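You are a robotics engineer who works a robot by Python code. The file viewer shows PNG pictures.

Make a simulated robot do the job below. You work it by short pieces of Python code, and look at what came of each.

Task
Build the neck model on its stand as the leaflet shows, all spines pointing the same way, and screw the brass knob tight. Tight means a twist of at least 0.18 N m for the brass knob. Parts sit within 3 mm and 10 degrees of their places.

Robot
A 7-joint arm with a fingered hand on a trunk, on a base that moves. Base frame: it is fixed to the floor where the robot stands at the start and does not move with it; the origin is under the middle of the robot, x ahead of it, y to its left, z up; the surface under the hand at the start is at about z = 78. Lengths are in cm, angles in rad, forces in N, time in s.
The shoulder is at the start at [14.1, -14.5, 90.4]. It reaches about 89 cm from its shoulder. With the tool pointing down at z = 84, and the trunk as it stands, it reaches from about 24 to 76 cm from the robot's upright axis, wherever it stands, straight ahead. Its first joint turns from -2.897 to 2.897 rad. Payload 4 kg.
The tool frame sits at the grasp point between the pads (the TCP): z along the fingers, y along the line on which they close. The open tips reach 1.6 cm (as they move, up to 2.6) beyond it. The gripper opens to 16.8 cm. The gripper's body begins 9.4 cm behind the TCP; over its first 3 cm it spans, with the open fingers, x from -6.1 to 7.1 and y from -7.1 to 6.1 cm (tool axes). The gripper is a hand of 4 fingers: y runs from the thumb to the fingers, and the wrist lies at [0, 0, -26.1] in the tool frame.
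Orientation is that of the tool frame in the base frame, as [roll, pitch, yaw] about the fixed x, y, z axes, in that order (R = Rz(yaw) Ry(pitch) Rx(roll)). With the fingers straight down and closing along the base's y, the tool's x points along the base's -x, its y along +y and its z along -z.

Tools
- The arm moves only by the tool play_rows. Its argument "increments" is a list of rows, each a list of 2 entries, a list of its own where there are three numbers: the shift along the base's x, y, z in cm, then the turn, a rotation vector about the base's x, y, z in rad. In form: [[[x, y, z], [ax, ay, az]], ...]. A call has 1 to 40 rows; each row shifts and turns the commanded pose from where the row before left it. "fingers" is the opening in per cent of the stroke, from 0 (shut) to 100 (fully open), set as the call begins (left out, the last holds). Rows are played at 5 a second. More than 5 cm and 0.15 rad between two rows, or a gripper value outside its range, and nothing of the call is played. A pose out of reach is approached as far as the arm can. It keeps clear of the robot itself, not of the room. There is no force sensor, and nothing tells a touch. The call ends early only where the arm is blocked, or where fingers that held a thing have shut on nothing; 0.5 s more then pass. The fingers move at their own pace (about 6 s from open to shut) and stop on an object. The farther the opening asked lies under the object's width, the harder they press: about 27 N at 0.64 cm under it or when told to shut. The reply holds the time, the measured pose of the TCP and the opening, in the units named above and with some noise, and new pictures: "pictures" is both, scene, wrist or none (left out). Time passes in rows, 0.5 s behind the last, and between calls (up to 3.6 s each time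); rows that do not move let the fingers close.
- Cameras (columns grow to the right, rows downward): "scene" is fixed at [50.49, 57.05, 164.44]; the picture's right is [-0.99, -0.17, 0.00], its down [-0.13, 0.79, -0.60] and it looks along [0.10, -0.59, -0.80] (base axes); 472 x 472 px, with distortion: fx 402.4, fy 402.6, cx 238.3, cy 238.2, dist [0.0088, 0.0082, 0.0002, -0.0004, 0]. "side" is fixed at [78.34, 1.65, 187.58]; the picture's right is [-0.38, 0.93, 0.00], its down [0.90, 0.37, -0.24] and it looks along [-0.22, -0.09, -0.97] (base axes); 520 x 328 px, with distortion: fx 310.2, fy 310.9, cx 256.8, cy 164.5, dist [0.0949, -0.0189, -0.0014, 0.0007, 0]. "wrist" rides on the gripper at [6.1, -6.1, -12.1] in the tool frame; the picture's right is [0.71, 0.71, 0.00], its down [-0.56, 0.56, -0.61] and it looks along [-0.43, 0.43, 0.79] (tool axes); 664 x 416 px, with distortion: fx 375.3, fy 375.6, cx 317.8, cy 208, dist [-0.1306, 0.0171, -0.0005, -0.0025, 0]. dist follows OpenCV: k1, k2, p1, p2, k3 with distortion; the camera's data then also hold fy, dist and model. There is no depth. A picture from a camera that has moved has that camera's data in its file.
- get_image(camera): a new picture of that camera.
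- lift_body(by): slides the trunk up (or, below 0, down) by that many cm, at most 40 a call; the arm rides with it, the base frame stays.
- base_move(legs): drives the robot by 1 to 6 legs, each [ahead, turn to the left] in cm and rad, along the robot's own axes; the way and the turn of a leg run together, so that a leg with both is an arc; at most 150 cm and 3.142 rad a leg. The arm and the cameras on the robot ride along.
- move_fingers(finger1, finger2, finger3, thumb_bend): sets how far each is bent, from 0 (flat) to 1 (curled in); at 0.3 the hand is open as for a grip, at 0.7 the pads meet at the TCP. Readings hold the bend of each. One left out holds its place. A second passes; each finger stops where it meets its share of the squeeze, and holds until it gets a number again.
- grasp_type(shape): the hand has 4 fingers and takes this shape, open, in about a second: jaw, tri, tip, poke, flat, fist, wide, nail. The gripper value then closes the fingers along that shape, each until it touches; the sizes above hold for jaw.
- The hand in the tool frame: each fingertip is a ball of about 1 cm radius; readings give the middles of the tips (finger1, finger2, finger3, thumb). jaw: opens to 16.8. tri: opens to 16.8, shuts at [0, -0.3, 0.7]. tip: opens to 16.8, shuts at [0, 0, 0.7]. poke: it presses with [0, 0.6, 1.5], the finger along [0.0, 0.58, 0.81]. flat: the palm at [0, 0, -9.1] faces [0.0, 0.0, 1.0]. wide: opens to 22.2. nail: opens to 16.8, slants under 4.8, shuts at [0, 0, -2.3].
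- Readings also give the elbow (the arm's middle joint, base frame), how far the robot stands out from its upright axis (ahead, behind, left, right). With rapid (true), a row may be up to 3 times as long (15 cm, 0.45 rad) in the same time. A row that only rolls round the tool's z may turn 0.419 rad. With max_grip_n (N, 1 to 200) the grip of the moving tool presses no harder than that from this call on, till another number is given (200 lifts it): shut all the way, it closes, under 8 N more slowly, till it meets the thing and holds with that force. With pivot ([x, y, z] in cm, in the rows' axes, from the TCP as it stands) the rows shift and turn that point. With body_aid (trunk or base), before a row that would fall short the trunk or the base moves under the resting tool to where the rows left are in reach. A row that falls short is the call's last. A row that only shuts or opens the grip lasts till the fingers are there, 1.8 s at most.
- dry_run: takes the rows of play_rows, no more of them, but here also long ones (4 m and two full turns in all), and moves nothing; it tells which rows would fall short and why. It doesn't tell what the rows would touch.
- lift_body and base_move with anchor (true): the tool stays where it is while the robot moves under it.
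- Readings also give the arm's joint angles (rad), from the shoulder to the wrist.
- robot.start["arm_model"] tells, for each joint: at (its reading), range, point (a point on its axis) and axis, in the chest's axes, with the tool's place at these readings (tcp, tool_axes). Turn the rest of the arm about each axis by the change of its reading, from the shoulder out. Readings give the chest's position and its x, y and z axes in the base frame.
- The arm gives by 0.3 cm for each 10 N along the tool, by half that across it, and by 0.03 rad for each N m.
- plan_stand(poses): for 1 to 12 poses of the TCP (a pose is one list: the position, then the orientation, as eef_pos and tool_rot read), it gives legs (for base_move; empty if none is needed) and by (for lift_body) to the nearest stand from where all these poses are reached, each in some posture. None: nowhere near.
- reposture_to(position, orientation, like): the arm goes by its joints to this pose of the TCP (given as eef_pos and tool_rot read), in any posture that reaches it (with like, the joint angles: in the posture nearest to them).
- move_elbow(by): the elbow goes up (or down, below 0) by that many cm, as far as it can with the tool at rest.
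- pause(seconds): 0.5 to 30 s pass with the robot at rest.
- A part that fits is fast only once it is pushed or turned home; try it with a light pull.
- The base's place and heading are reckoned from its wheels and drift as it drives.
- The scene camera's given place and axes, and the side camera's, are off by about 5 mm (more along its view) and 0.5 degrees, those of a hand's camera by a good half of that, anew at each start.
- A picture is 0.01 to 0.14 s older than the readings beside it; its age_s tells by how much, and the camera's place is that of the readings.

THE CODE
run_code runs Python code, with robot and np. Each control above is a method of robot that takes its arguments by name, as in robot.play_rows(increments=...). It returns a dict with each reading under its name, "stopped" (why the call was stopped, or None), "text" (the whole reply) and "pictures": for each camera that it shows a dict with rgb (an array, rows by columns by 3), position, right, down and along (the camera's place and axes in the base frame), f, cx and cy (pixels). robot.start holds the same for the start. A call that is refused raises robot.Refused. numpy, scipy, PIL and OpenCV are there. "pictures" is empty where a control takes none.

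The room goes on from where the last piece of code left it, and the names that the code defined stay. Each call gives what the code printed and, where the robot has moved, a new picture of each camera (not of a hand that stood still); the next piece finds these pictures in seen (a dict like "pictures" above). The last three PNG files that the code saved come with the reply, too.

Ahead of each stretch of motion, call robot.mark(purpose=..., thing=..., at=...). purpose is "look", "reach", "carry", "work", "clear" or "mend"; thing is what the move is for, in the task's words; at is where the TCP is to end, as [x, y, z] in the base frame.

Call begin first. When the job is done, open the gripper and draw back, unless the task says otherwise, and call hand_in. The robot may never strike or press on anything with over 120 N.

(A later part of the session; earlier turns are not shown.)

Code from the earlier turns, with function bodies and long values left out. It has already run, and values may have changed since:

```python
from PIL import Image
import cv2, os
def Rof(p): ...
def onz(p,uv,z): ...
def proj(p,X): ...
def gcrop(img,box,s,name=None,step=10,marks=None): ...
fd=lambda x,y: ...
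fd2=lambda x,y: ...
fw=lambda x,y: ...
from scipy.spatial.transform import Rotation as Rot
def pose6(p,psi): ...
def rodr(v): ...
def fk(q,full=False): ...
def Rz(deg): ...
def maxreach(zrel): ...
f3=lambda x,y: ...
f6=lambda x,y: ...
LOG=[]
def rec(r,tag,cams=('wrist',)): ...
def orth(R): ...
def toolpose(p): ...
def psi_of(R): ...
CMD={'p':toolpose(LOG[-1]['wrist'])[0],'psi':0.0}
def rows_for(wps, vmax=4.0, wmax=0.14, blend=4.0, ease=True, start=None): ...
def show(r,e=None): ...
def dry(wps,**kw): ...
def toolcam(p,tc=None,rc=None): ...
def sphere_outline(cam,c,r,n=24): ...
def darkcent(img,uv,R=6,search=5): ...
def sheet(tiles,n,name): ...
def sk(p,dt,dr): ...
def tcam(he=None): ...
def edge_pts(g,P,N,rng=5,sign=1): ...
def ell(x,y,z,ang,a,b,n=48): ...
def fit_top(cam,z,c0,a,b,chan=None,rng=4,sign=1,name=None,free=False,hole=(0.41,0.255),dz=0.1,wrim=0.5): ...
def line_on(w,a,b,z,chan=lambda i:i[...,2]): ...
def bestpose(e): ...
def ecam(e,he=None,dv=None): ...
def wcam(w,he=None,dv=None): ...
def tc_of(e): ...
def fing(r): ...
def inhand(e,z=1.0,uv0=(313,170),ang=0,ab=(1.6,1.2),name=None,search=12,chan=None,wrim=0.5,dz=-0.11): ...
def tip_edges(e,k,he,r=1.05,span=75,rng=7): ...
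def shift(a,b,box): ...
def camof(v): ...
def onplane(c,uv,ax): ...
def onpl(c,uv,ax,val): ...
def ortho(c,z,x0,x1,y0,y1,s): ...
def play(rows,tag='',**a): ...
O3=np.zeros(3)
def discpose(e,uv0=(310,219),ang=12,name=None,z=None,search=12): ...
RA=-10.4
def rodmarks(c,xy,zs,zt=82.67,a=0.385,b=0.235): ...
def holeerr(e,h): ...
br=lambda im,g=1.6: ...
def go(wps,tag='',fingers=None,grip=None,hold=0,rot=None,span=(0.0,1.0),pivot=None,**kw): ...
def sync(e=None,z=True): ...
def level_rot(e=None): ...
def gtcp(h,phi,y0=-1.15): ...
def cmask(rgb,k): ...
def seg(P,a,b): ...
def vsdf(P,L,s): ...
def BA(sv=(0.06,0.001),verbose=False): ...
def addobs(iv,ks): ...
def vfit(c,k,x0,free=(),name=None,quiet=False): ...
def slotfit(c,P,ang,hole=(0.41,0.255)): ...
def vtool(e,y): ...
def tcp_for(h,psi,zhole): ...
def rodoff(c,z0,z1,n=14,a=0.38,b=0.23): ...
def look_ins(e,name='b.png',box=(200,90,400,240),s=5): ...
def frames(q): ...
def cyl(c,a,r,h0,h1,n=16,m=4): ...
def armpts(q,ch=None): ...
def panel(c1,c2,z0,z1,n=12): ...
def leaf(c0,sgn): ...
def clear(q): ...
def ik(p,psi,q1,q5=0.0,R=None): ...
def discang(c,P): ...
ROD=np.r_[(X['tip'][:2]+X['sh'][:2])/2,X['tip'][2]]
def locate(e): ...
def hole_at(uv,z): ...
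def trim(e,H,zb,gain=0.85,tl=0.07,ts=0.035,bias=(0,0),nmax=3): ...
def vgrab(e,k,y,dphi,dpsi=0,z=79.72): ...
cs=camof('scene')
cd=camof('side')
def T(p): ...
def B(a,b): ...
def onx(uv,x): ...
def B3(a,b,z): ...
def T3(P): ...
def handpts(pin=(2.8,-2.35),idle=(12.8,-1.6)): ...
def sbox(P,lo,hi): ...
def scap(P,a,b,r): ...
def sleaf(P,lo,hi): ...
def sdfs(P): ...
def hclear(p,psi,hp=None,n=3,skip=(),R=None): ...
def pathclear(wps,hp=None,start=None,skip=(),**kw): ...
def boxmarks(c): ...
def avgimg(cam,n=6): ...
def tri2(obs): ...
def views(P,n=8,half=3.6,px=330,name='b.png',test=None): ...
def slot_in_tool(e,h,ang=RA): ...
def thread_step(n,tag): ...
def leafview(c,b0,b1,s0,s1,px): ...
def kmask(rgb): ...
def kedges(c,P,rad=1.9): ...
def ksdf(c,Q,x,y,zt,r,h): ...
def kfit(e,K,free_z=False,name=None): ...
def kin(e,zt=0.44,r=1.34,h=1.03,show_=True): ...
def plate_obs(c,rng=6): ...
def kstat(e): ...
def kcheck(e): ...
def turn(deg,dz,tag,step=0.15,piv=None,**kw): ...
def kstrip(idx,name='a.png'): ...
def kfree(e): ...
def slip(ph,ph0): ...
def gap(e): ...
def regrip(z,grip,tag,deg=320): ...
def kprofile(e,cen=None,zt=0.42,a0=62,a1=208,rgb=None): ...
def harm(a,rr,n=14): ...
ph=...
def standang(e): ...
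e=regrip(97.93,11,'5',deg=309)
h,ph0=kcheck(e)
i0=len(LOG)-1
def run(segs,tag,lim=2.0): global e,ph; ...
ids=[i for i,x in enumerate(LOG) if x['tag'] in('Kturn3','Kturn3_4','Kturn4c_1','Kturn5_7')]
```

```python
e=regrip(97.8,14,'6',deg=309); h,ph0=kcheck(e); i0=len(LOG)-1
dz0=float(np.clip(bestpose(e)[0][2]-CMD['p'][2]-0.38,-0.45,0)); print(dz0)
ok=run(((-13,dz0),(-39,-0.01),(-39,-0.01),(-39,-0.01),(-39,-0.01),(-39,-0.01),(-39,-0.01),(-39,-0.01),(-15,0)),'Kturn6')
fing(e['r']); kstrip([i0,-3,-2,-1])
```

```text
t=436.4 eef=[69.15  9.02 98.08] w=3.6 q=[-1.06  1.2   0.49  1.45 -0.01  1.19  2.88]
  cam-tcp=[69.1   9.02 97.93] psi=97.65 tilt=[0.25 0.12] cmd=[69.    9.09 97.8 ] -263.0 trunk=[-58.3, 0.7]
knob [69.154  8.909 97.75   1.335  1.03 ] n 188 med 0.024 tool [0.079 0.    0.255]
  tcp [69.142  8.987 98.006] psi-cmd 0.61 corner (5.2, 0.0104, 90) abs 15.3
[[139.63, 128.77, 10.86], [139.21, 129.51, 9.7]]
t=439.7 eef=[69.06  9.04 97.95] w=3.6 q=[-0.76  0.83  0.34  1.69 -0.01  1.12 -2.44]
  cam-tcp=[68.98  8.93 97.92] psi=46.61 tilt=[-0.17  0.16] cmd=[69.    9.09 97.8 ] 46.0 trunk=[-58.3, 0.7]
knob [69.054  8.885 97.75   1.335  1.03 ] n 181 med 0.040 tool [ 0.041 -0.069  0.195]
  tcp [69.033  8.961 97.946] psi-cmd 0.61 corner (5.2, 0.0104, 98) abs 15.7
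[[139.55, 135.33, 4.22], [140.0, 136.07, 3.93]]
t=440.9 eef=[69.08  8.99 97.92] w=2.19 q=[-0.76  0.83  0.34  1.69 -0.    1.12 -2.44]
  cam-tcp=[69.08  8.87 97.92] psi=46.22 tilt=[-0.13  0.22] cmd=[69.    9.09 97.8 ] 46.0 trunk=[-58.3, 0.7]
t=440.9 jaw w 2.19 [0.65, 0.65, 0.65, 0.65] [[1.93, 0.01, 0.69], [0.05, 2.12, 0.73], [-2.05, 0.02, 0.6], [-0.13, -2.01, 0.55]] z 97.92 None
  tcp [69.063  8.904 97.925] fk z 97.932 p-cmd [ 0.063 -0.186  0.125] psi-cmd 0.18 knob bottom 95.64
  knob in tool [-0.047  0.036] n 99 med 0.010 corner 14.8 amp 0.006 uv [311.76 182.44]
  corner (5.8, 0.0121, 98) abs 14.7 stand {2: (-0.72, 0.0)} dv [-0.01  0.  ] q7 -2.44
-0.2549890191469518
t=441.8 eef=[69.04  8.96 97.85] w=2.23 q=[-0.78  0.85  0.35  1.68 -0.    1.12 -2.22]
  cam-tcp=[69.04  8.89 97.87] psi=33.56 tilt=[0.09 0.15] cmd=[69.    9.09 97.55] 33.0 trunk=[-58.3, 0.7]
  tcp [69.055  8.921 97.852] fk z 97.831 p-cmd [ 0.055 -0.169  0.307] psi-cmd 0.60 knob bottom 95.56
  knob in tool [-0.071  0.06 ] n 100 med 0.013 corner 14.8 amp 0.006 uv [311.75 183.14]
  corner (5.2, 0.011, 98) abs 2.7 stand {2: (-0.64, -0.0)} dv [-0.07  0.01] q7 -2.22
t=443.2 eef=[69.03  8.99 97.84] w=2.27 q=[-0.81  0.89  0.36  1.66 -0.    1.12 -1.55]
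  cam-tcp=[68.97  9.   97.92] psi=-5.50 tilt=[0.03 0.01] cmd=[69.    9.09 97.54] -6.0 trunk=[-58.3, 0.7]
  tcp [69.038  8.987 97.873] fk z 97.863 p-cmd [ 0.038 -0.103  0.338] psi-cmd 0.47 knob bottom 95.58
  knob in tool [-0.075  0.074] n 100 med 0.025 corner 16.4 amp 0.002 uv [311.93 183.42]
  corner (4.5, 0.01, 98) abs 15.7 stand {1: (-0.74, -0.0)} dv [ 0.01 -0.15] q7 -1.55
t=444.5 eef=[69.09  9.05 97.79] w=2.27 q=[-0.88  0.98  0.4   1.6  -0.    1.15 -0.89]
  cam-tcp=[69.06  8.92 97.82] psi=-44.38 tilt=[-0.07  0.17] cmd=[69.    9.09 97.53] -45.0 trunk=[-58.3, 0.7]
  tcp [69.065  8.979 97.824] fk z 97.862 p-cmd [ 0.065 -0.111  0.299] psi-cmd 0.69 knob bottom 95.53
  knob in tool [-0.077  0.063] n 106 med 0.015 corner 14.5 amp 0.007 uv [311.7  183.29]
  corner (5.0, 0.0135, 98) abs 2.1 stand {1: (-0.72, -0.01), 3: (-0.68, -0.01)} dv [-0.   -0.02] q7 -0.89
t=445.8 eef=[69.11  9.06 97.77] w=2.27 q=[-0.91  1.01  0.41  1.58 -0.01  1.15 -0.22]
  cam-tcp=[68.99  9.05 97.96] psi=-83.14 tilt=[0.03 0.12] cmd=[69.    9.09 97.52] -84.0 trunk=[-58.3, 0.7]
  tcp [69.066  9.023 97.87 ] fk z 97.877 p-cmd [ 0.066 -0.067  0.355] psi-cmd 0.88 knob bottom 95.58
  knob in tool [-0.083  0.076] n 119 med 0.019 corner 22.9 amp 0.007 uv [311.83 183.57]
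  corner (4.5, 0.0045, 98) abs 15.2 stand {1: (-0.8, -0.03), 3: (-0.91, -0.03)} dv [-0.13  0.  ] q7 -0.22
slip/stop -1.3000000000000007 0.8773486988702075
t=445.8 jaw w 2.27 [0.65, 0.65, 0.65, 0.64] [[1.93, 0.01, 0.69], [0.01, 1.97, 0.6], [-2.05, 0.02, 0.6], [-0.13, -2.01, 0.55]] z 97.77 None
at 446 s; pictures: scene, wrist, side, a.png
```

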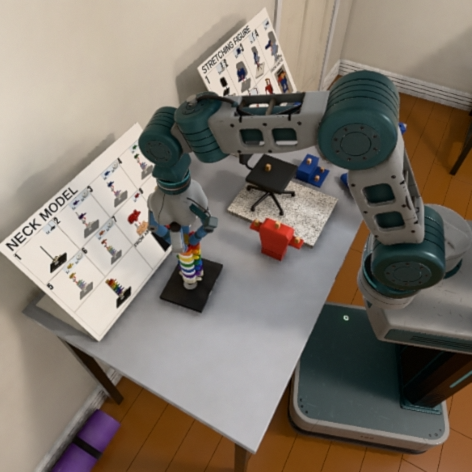

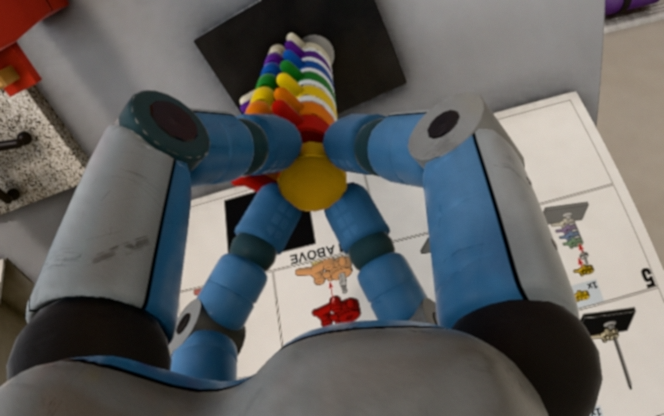

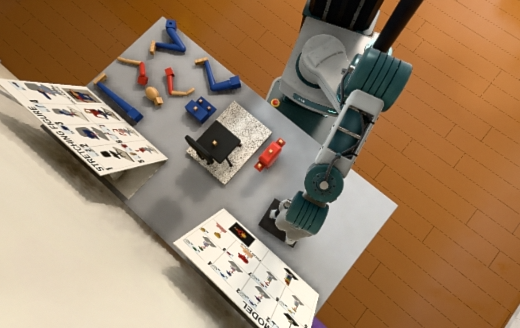

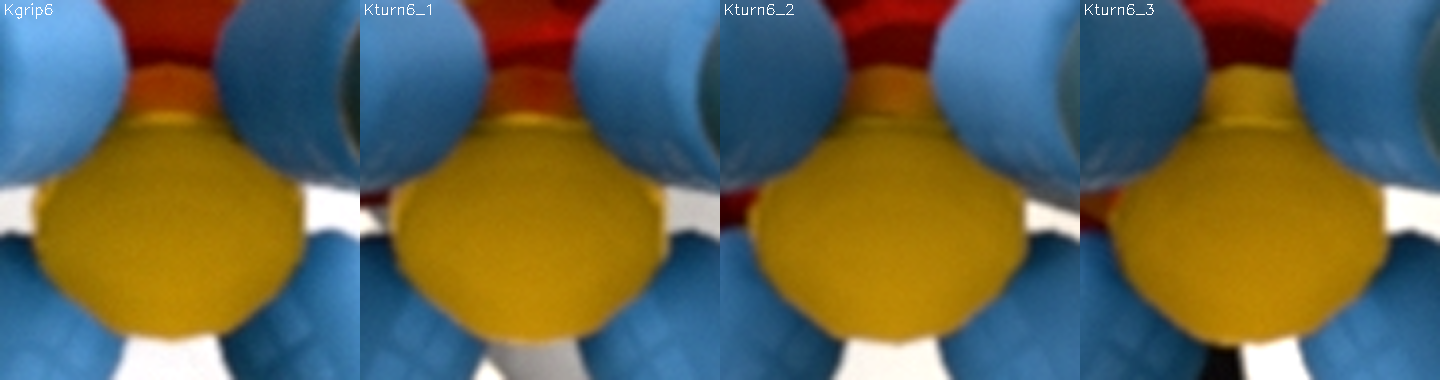

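```python
e=turn(-20,0,'Kturn6_4',step=0.1); h,ph=kcheck(e); fing(e['r']); kstrip([i0,-3,-2,-1])
for x in LOG[i0-10:]:
    r=x['r']; pf,Rf=fk(r['joint angles']); Re=Rot.from_euler('xyz',r['tool_rot']).as_matrix()
    print(x['tag'],np.round([psi_of(Rf),psi_of(Re),psi_of(toolpose(x['wrist'])[1])],2))
```

```text
t=446.9 eef=[69.13  9.07 97.78] w=2.27 q=[-0.92  1.03  0.41  1.58 -0.01  1.15  0.13]
  cam-tcp=[69.09  8.97 97.81] psi=-103.33 tilt=[0.16 0.2 ] cmd=[69.    9.09 97.52] -104.0 trunk=[-58.3, 0.7]
  tcp [69.109  9.041 97.83 ] fk z 97.904 p-cmd [ 0.109 -0.049  0.315] psi-cmd 0.68 knob bottom 95.54
  knob in tool [-0.099  0.08 ] n 119 med 0.034 corner 14.9 amp 0.004 uv [311.61 183.85]
  corner (5.2, 0.0101, 74) abs 20.1 stand {3: (-0.86, 0.0)} dv [-0.12 -0.07] q7 0.13
t=446.9 jaw w 2.27 [0.65, 0.65, 0.65, 0.65] [[1.93, 0.01, 0.69], [0.01, 1.97, 0.6], [-2.05, 0.02, 0.6], [-0.13, -2.01, 0.55]] z 97.78 None
Kturn5_0 [7.45 7.54 7.49]
Kturn5_1 [-31.71 -31.66 -31.65]
Kturn5_2 [-70.68 -70.68 -70.62]
Kturn5_3 [-109.58 -109.47 -109.5 ]
Kturn5_4 [-148.43 -148.43 -148.47]
Kturn5_5 [172.37 172.38 172.44]
Kturn5_6 [133.24 133.3  133.37]
Kturn5_7 [97.5  97.49 97.52]
Kopen6 [97.57 97.61 97.65]
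Kback6 [46.55 46.67 46.61]
Kgrip6 [46.11 46.21 46.22]
Kturn6_0 [33.62 33.61 33.56]
Kturn6_1 [-5.5  -5.59 -5.5 ]
Kturn6_2 [-44.35 -44.21 -44.38]
Kturn6_3 [-83.11 -83.11 -83.14]
Kturn6_4 [-103.16 -103.45 -103.33]
at 447 s; pictures: scene, wrist, side, a.png
```

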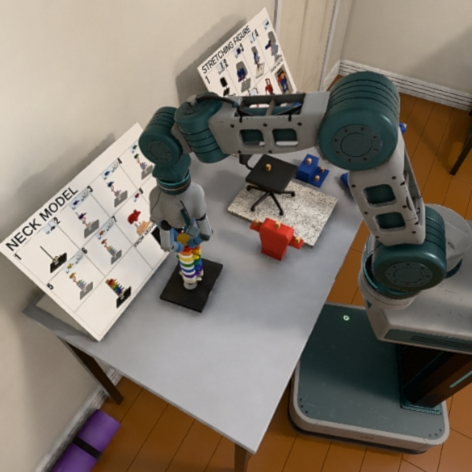

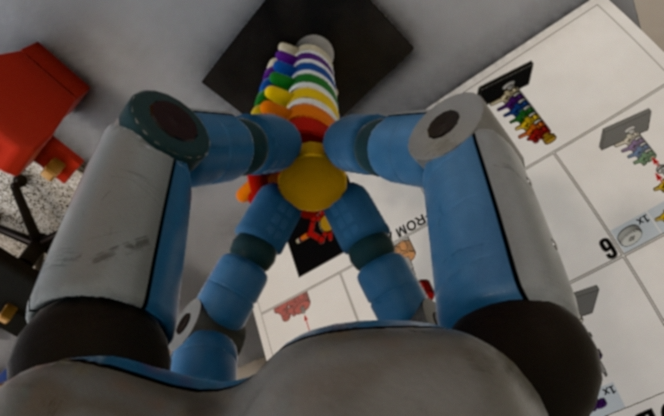

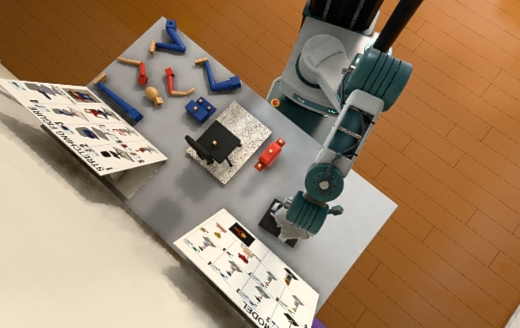

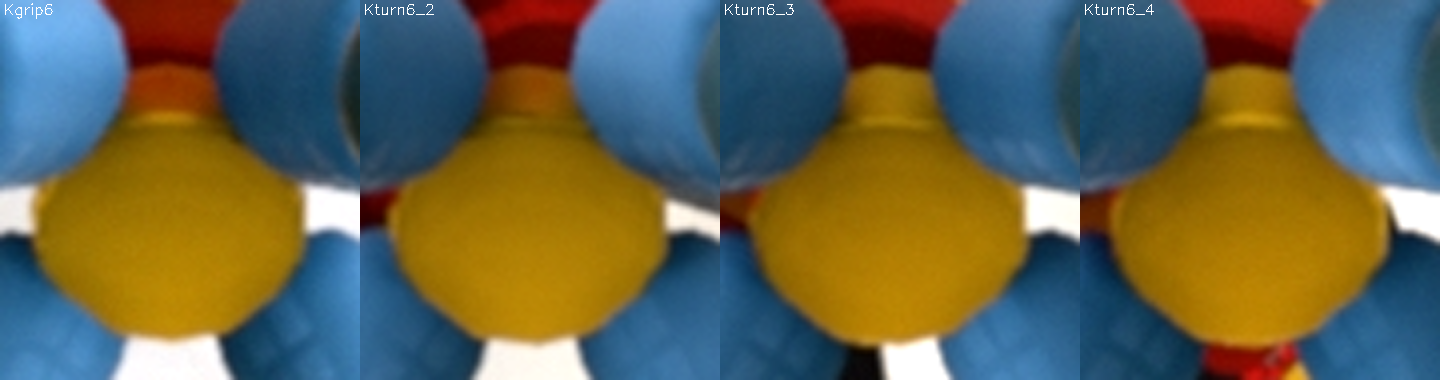

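```python
def lag_of(e): return (psi_of(bestpose(e)[1])-CMD['psi']+180)%360-180
for j in range(5,8):
    e=turn(-39,-0.01,'Kturn6_%d'%j,step=0.12); h,ph=kcheck(e); sa=standang(e)
    if abs(slip(ph,(5,)))>3 or ph[1]<0.006 or lag_of(e)>1.05 or not sa or max(abs(v[0]) for v in sa.values())>2: print('stop'); break
fing(e['r']); kstrip([-4,-3,-2,-1])
```

```text
t=448.6 eef=[69.13  9.02 97.91] w=2.3 q=[-0.98  1.1   0.44  1.53 -0.01  1.16  0.8 ]
  cam-tcp=[69.01  8.99 97.85] psi=-142.29 tilt=[0.28 0.2 ] cmd=[69.    9.09 97.51] -143.0 trunk=[-58.3, 0.7]
  tcp [69.097  8.985 97.891] fk z 97.908 p-cmd [ 0.097 -0.105  0.386] psi-cmd 0.70 knob bottom 95.60
  knob in tool [-0.093  0.077] n 120 med 0.029 corner 10.1 amp 0.002 uv [311.68 183.72]
  corner (4.5, 0.0107, 74) abs 7.5 stand {2: (-0.9, 0.0)} dv [-0.03  0.01] q7 0.81
t=450.3 eef=[69.26  8.98 97.9 ] w=2.3 q=[-0.99  1.11  0.46  1.51 -0.01  1.17  1.47]
  cam-tcp=[69.24  8.98 97.82] psi=179.43 tilt=[0.01 0.09] cmd=[69.    9.09 97.5 ] -182.0 trunk=[-58.3, 0.7]
  tcp [69.244  8.961 97.873] fk z 97.898 p-cmd [ 0.244 -0.129  0.378] psi-cmd 1.42 knob bottom 95.58
  knob in tool [-0.187  0.063] n 123 med 0.027 corner 25.3 amp 0.005 uv [309.77 184.88]
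  corner (1.1, 0.0018, 85) abs 24.0 stand {2: (-0.65, 0.0)} dv [-0.04  0.08] q7 1.47
stop
t=450.3 jaw w 2.3 [0.66, 0.65, 0.64, 0.65] [[1.94, 0.01, 0.55], [0.01, 1.97, 0.6], [-2.16, -0.05, 0.58], [-0.13, -2.01, 0.55]] z 97.9 None
at 450 s; pictures: scene, wrist, side, a.png
```

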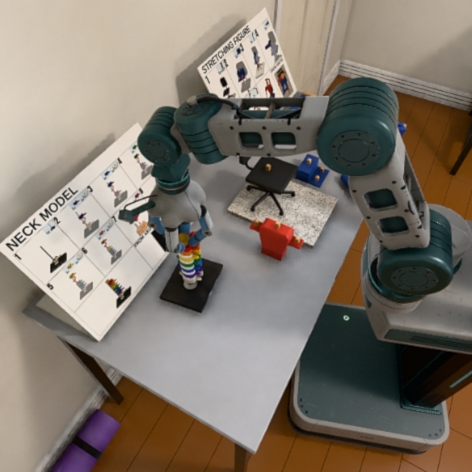

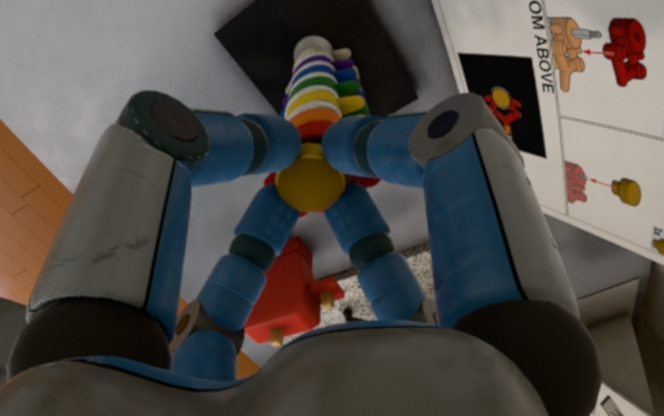

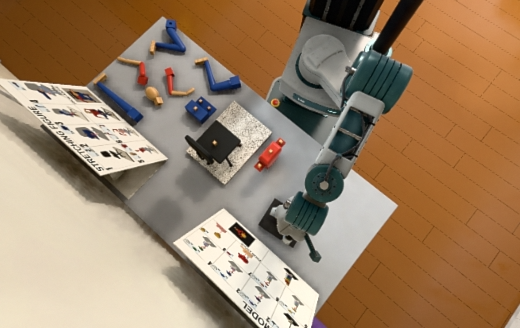

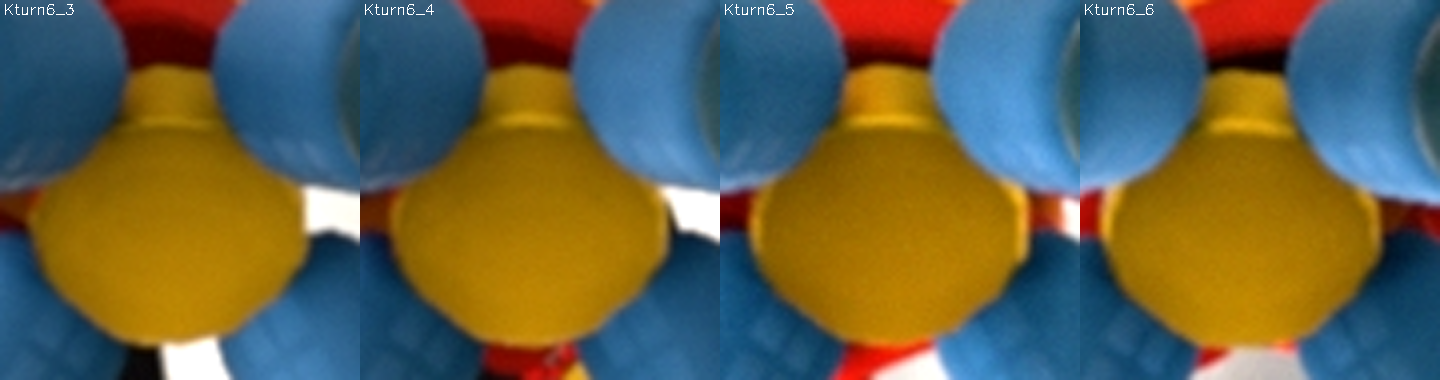

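```python
robot.mark(purpose='clear',thing='brass knob',at=[56.0,12.0,112.0])
e=play([([0,0,0.45],O3),([0,0,0.2],O3),(O3,O3)],'Krel',fingers=38,max_grip_n=14); fing(e['r']); print('lag',lag_of(e)); kfree(e); locate(e); print(standang(e))
look_ins(e,box=(220,20,420,230),s=5)
```

```text
t=451.4 eef=[69.08  8.93 98.38] w=6.4 q=[-0.98  1.1   0.45  1.51 -0.01  1.19  1.48]
  cam-tcp=[69.11  8.95 98.36] psi=178.55 tilt=[0.04 0.19] cmd=[69.    9.09 98.15] -182.0 trunk=[-58.3, 0.7]
t=451.4 jaw w 6.4 [0.55, 0.55, 0.55, 0.55] [[4.1, 0.02, 0.6], [-0.07, 4.09, 0.64], [-4.1, 0.02, 0.69], [0.1, -4.05, 0.66]] z 98.38 None
lag 0.6238730107452284
knob [69.115  8.973 97.75   1.335  1.03 ] n 191 med 0.018 tool [-0.017 -0.019  0.64 ]
  tcp [69.131  8.952 98.39 ] psi-cmd 0.62 corner (22.6, 0.0224, 26) abs 1.7
{2: (-0.84, 0.0)}
at 451 s; pictures: scene, wrist, side, b.png
```

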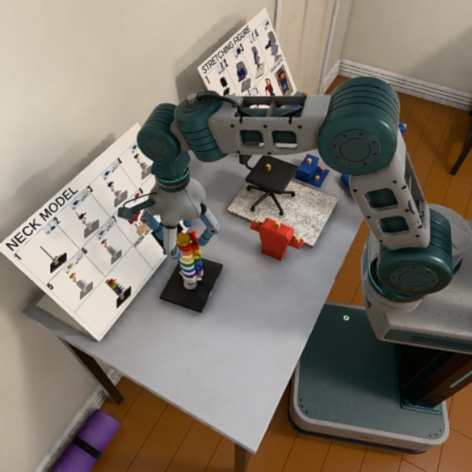

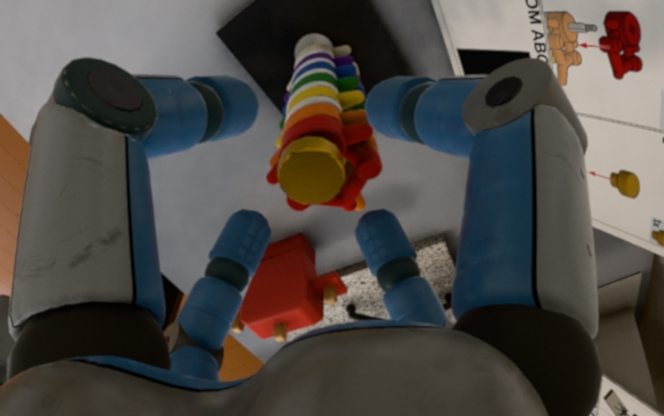

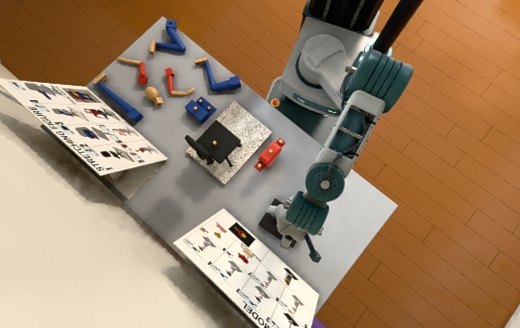

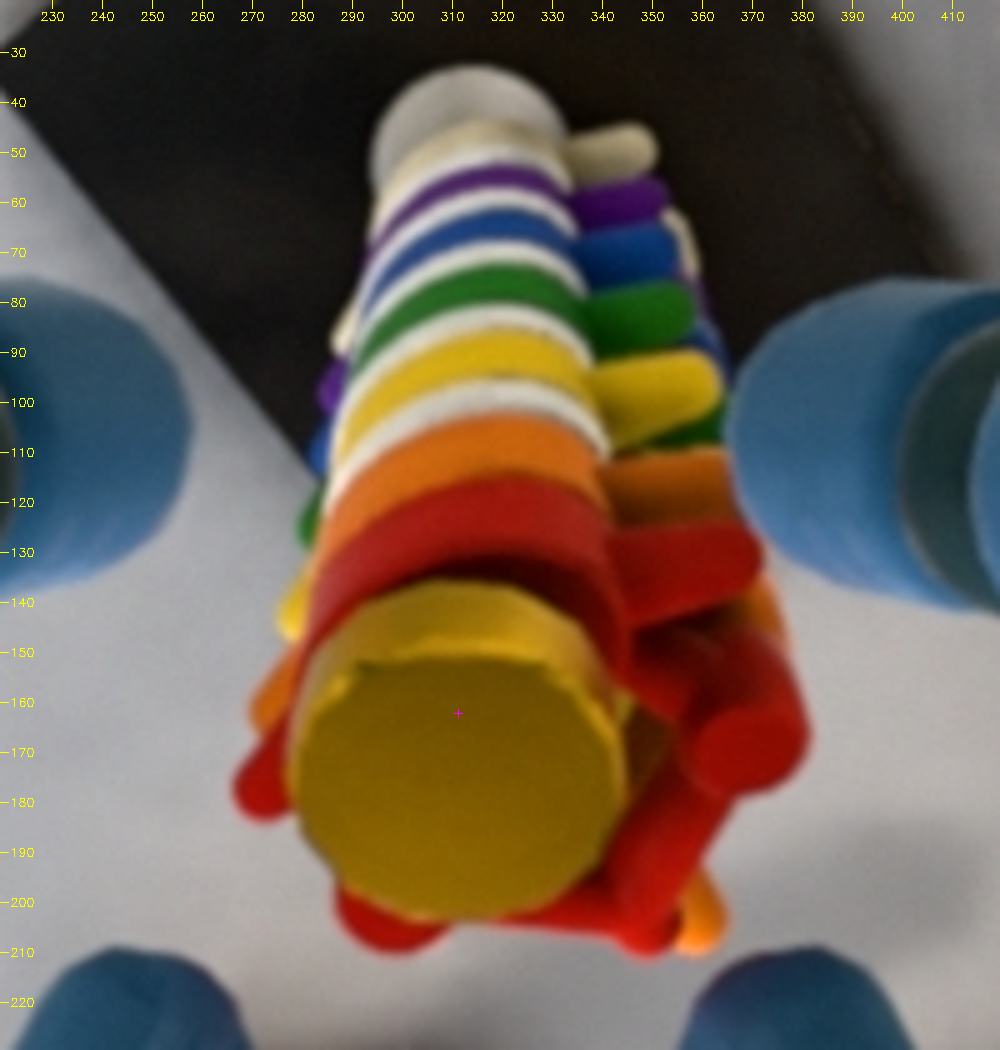

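```python
e=go([(*CMD['p'][:2],106,CMD['psi']),(56,14,112,CMD['psi'])],'away',vmax=3.0,blend=3,fingers=70); fing(e['r'])
sc_=avgimg('scene',4); sd_=avgimg('side',4)
Image.fromarray(np.hstack([cv2.resize(x,None,fx=1.5,fy=1.5,interpolation=cv2.INTER_CUBIC) for x in (cs['rgb'],sc_)])).save('a.png')
Image.fromarray(np.vstack([cv2.resize(x[:300,:420],None,fx=2,fy=2,interpolation=cv2.INTER_CUBIC) for x in (cd['rgb'],sd_)])).save('b.png')
el=LOG[-2]; c=ecam(el,None,el['dv'])
mk=[np.r_[ROD[:2],z]+Rz(RA-0.7)@[sx*1.87,-1.94,0] for z in(95.75,) for sx in(1,-1)]+[np.r_[ROD[:2],z]+Rz(RA-0.7)@[1.6*np.cos(a),1.2*np.sin(a),0] for z in(82.7,85.05,87.35,89.7,92.0,94.3,95.8) for a in(0.8,1.3,1.8)]
gcrop(br(el['wrist']['rgb'],1.4),(250,20,400,220),5,'c.png',step=10,marks=proj(c,mk))
P=np.ravel(onz(c,[[369.8,169.5]],95.72))-ROD; print('red turn',np.degrees(np.arctan2(P[1],P[0]))-np.degrees(np.arctan2(-1.94,1.87))-(RA-0.7),np.hypot(*P[:2]))
```

```text
t=453.9 eef=[ 56.1   14.08 112.3 ] w=11.72 q=[-1.2   1.25 -0.    1.62 -0.06  1.53  1.59]
  cam-tcp=[ 56.21  14.18 112.3 ] psi=178.76 tilt=[-0.06  0.07] cmd=[ 56.  14. 112.] -182.0 trunk=[-58.3, 0.7]
t=453.9 jaw w 11.72 [0.42, 0.42, 0.42, 0.42] [[6.77, -0.06, 0.64], [-0.06, 6.82, 0.7], [-6.79, -0.05, 0.71], [-0.02, -6.75, 0.63]] z 112.3 None
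red turn -6.773709294421041 2.813868301596504
at 454 s; pictures: scene, wrist, side, a.png, b.png, c.png
```

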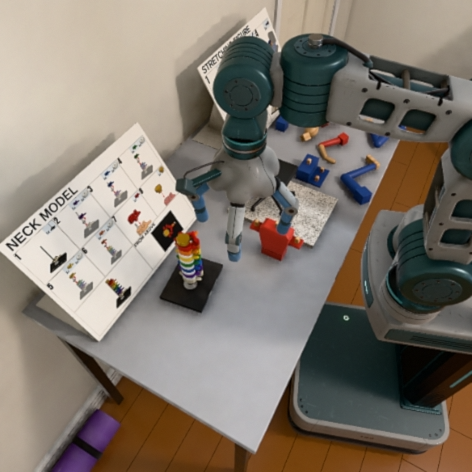

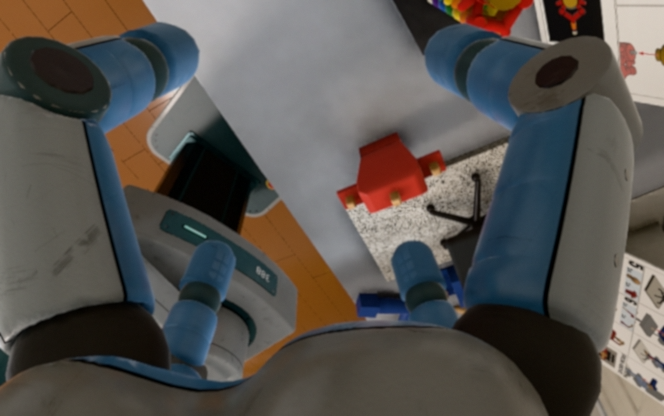

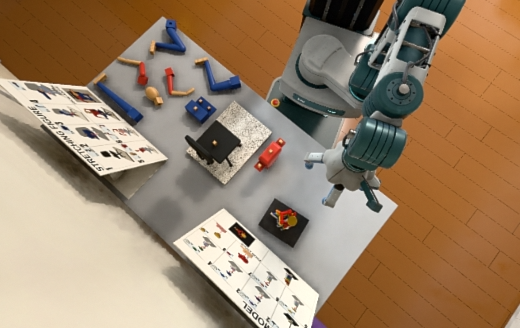

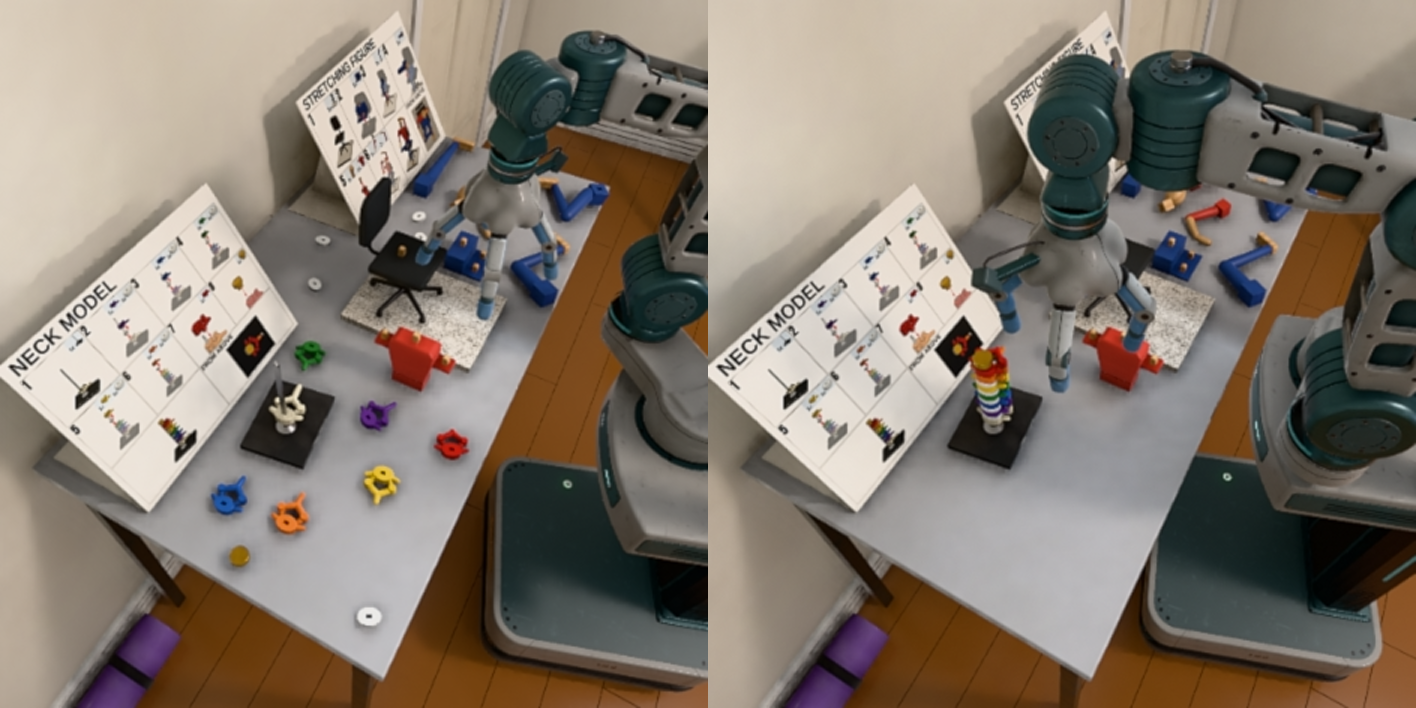

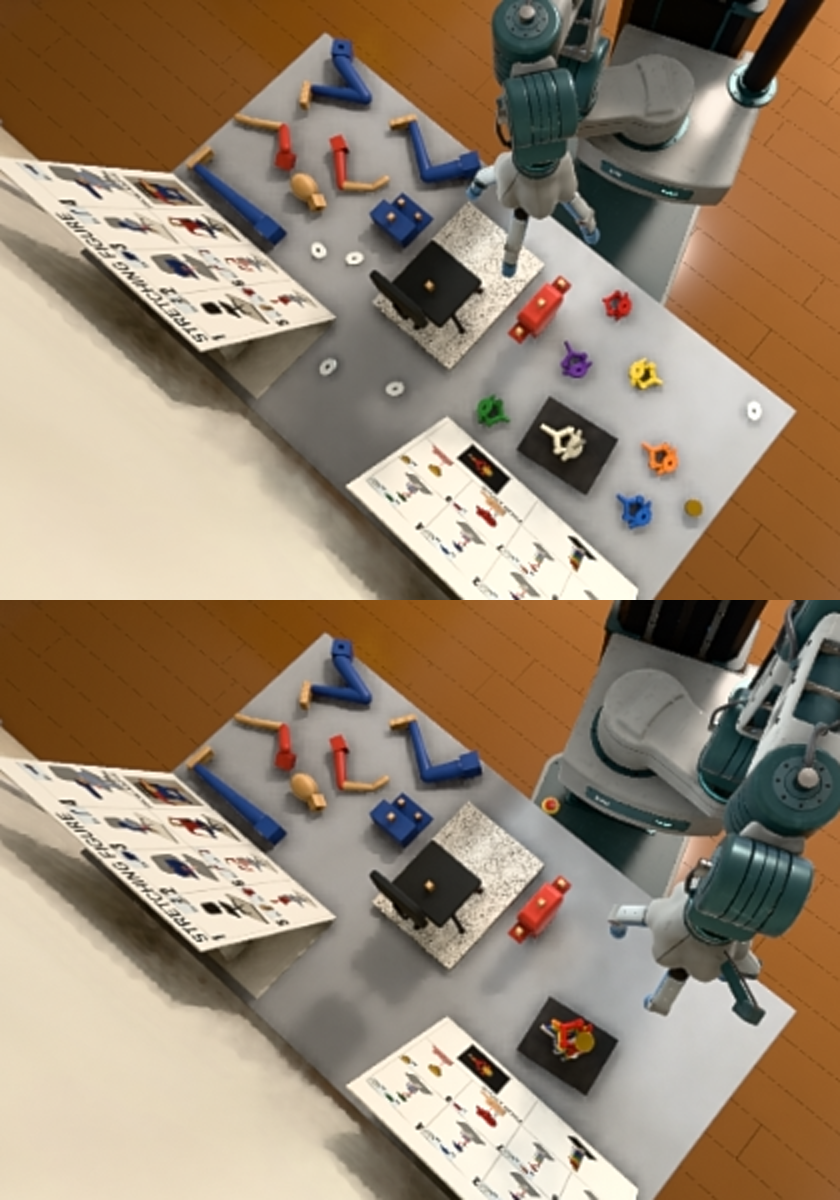

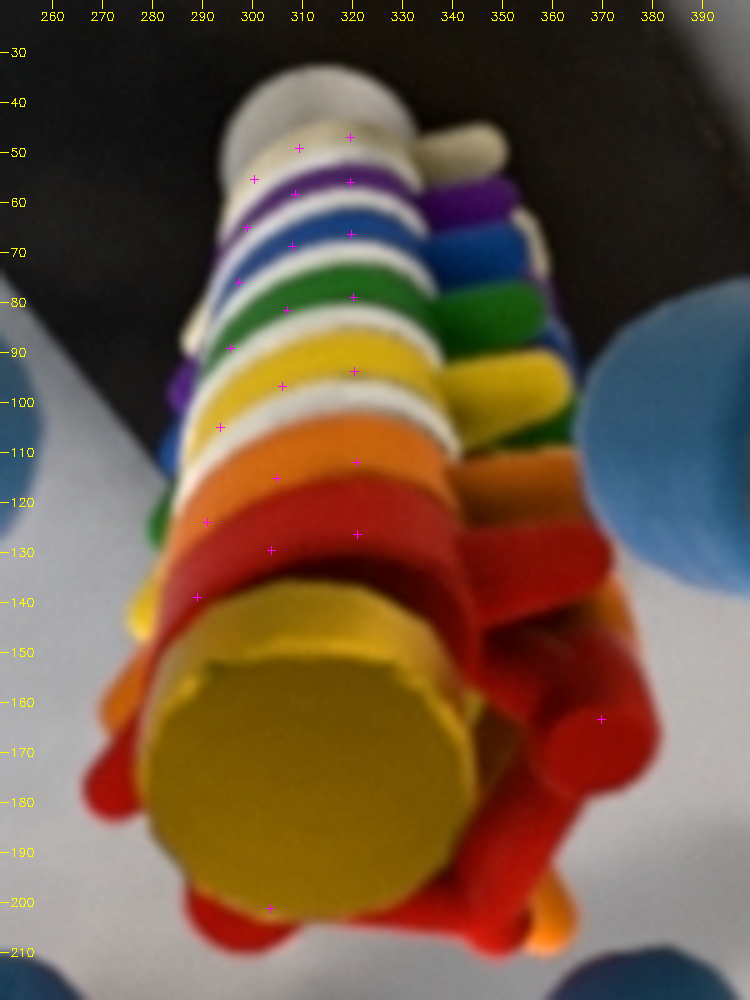

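```python
from PIL import Image
for c in ['scene','side','wrist']:
    r = robot.get_image(camera=c)
    p = r['pictures'][c]
    im = Image.fromarray(np.asarray(p['rgb']).astype('uint8'))
    im = im.resize((im.width*2, im.height*2), Image.LANCZOS)
    im.save(f'/tmp/final_{c}.png')
print(r['text'][:800])
```

```text
taken
at 454 s; pictures: final_scene.png, final_side.png, final_wrist.png
```

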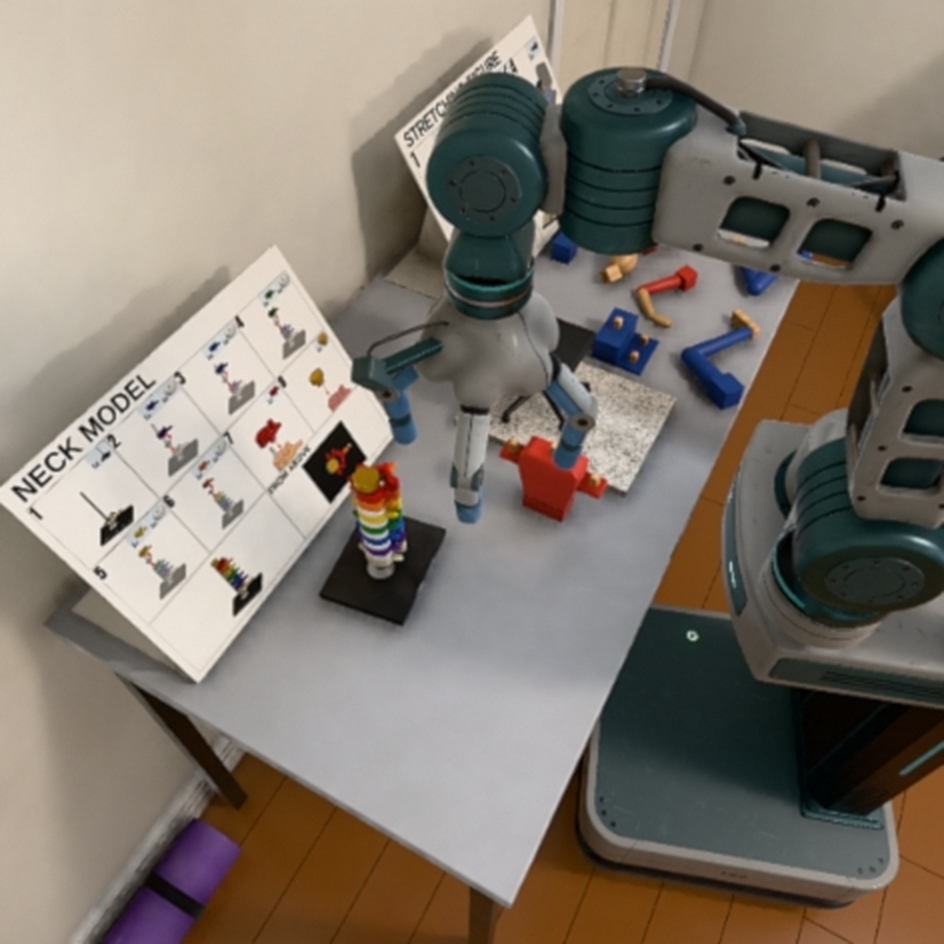

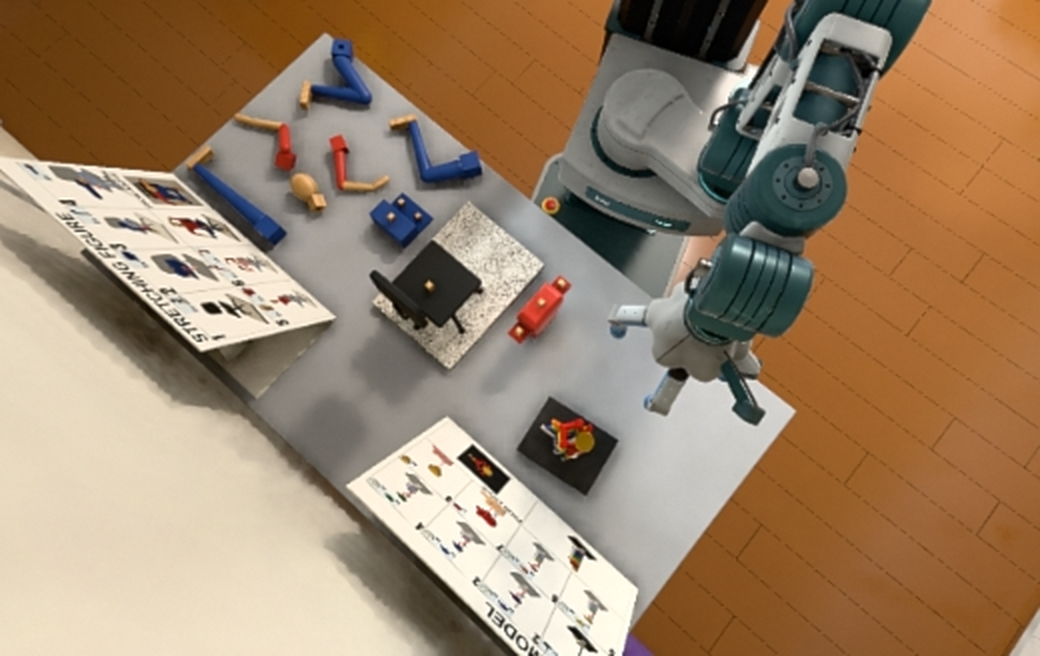

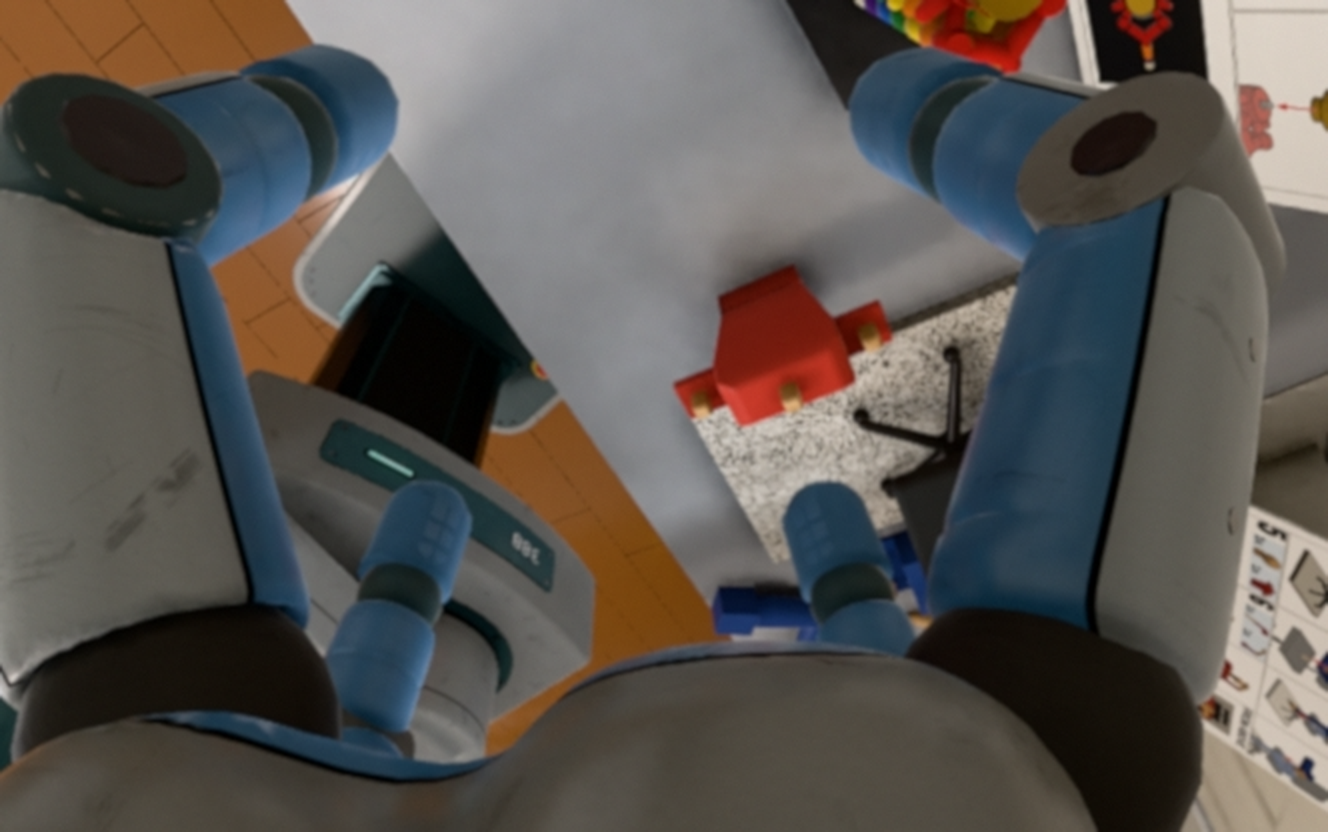

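Request:
hand_in()

```text
Handed in.
```

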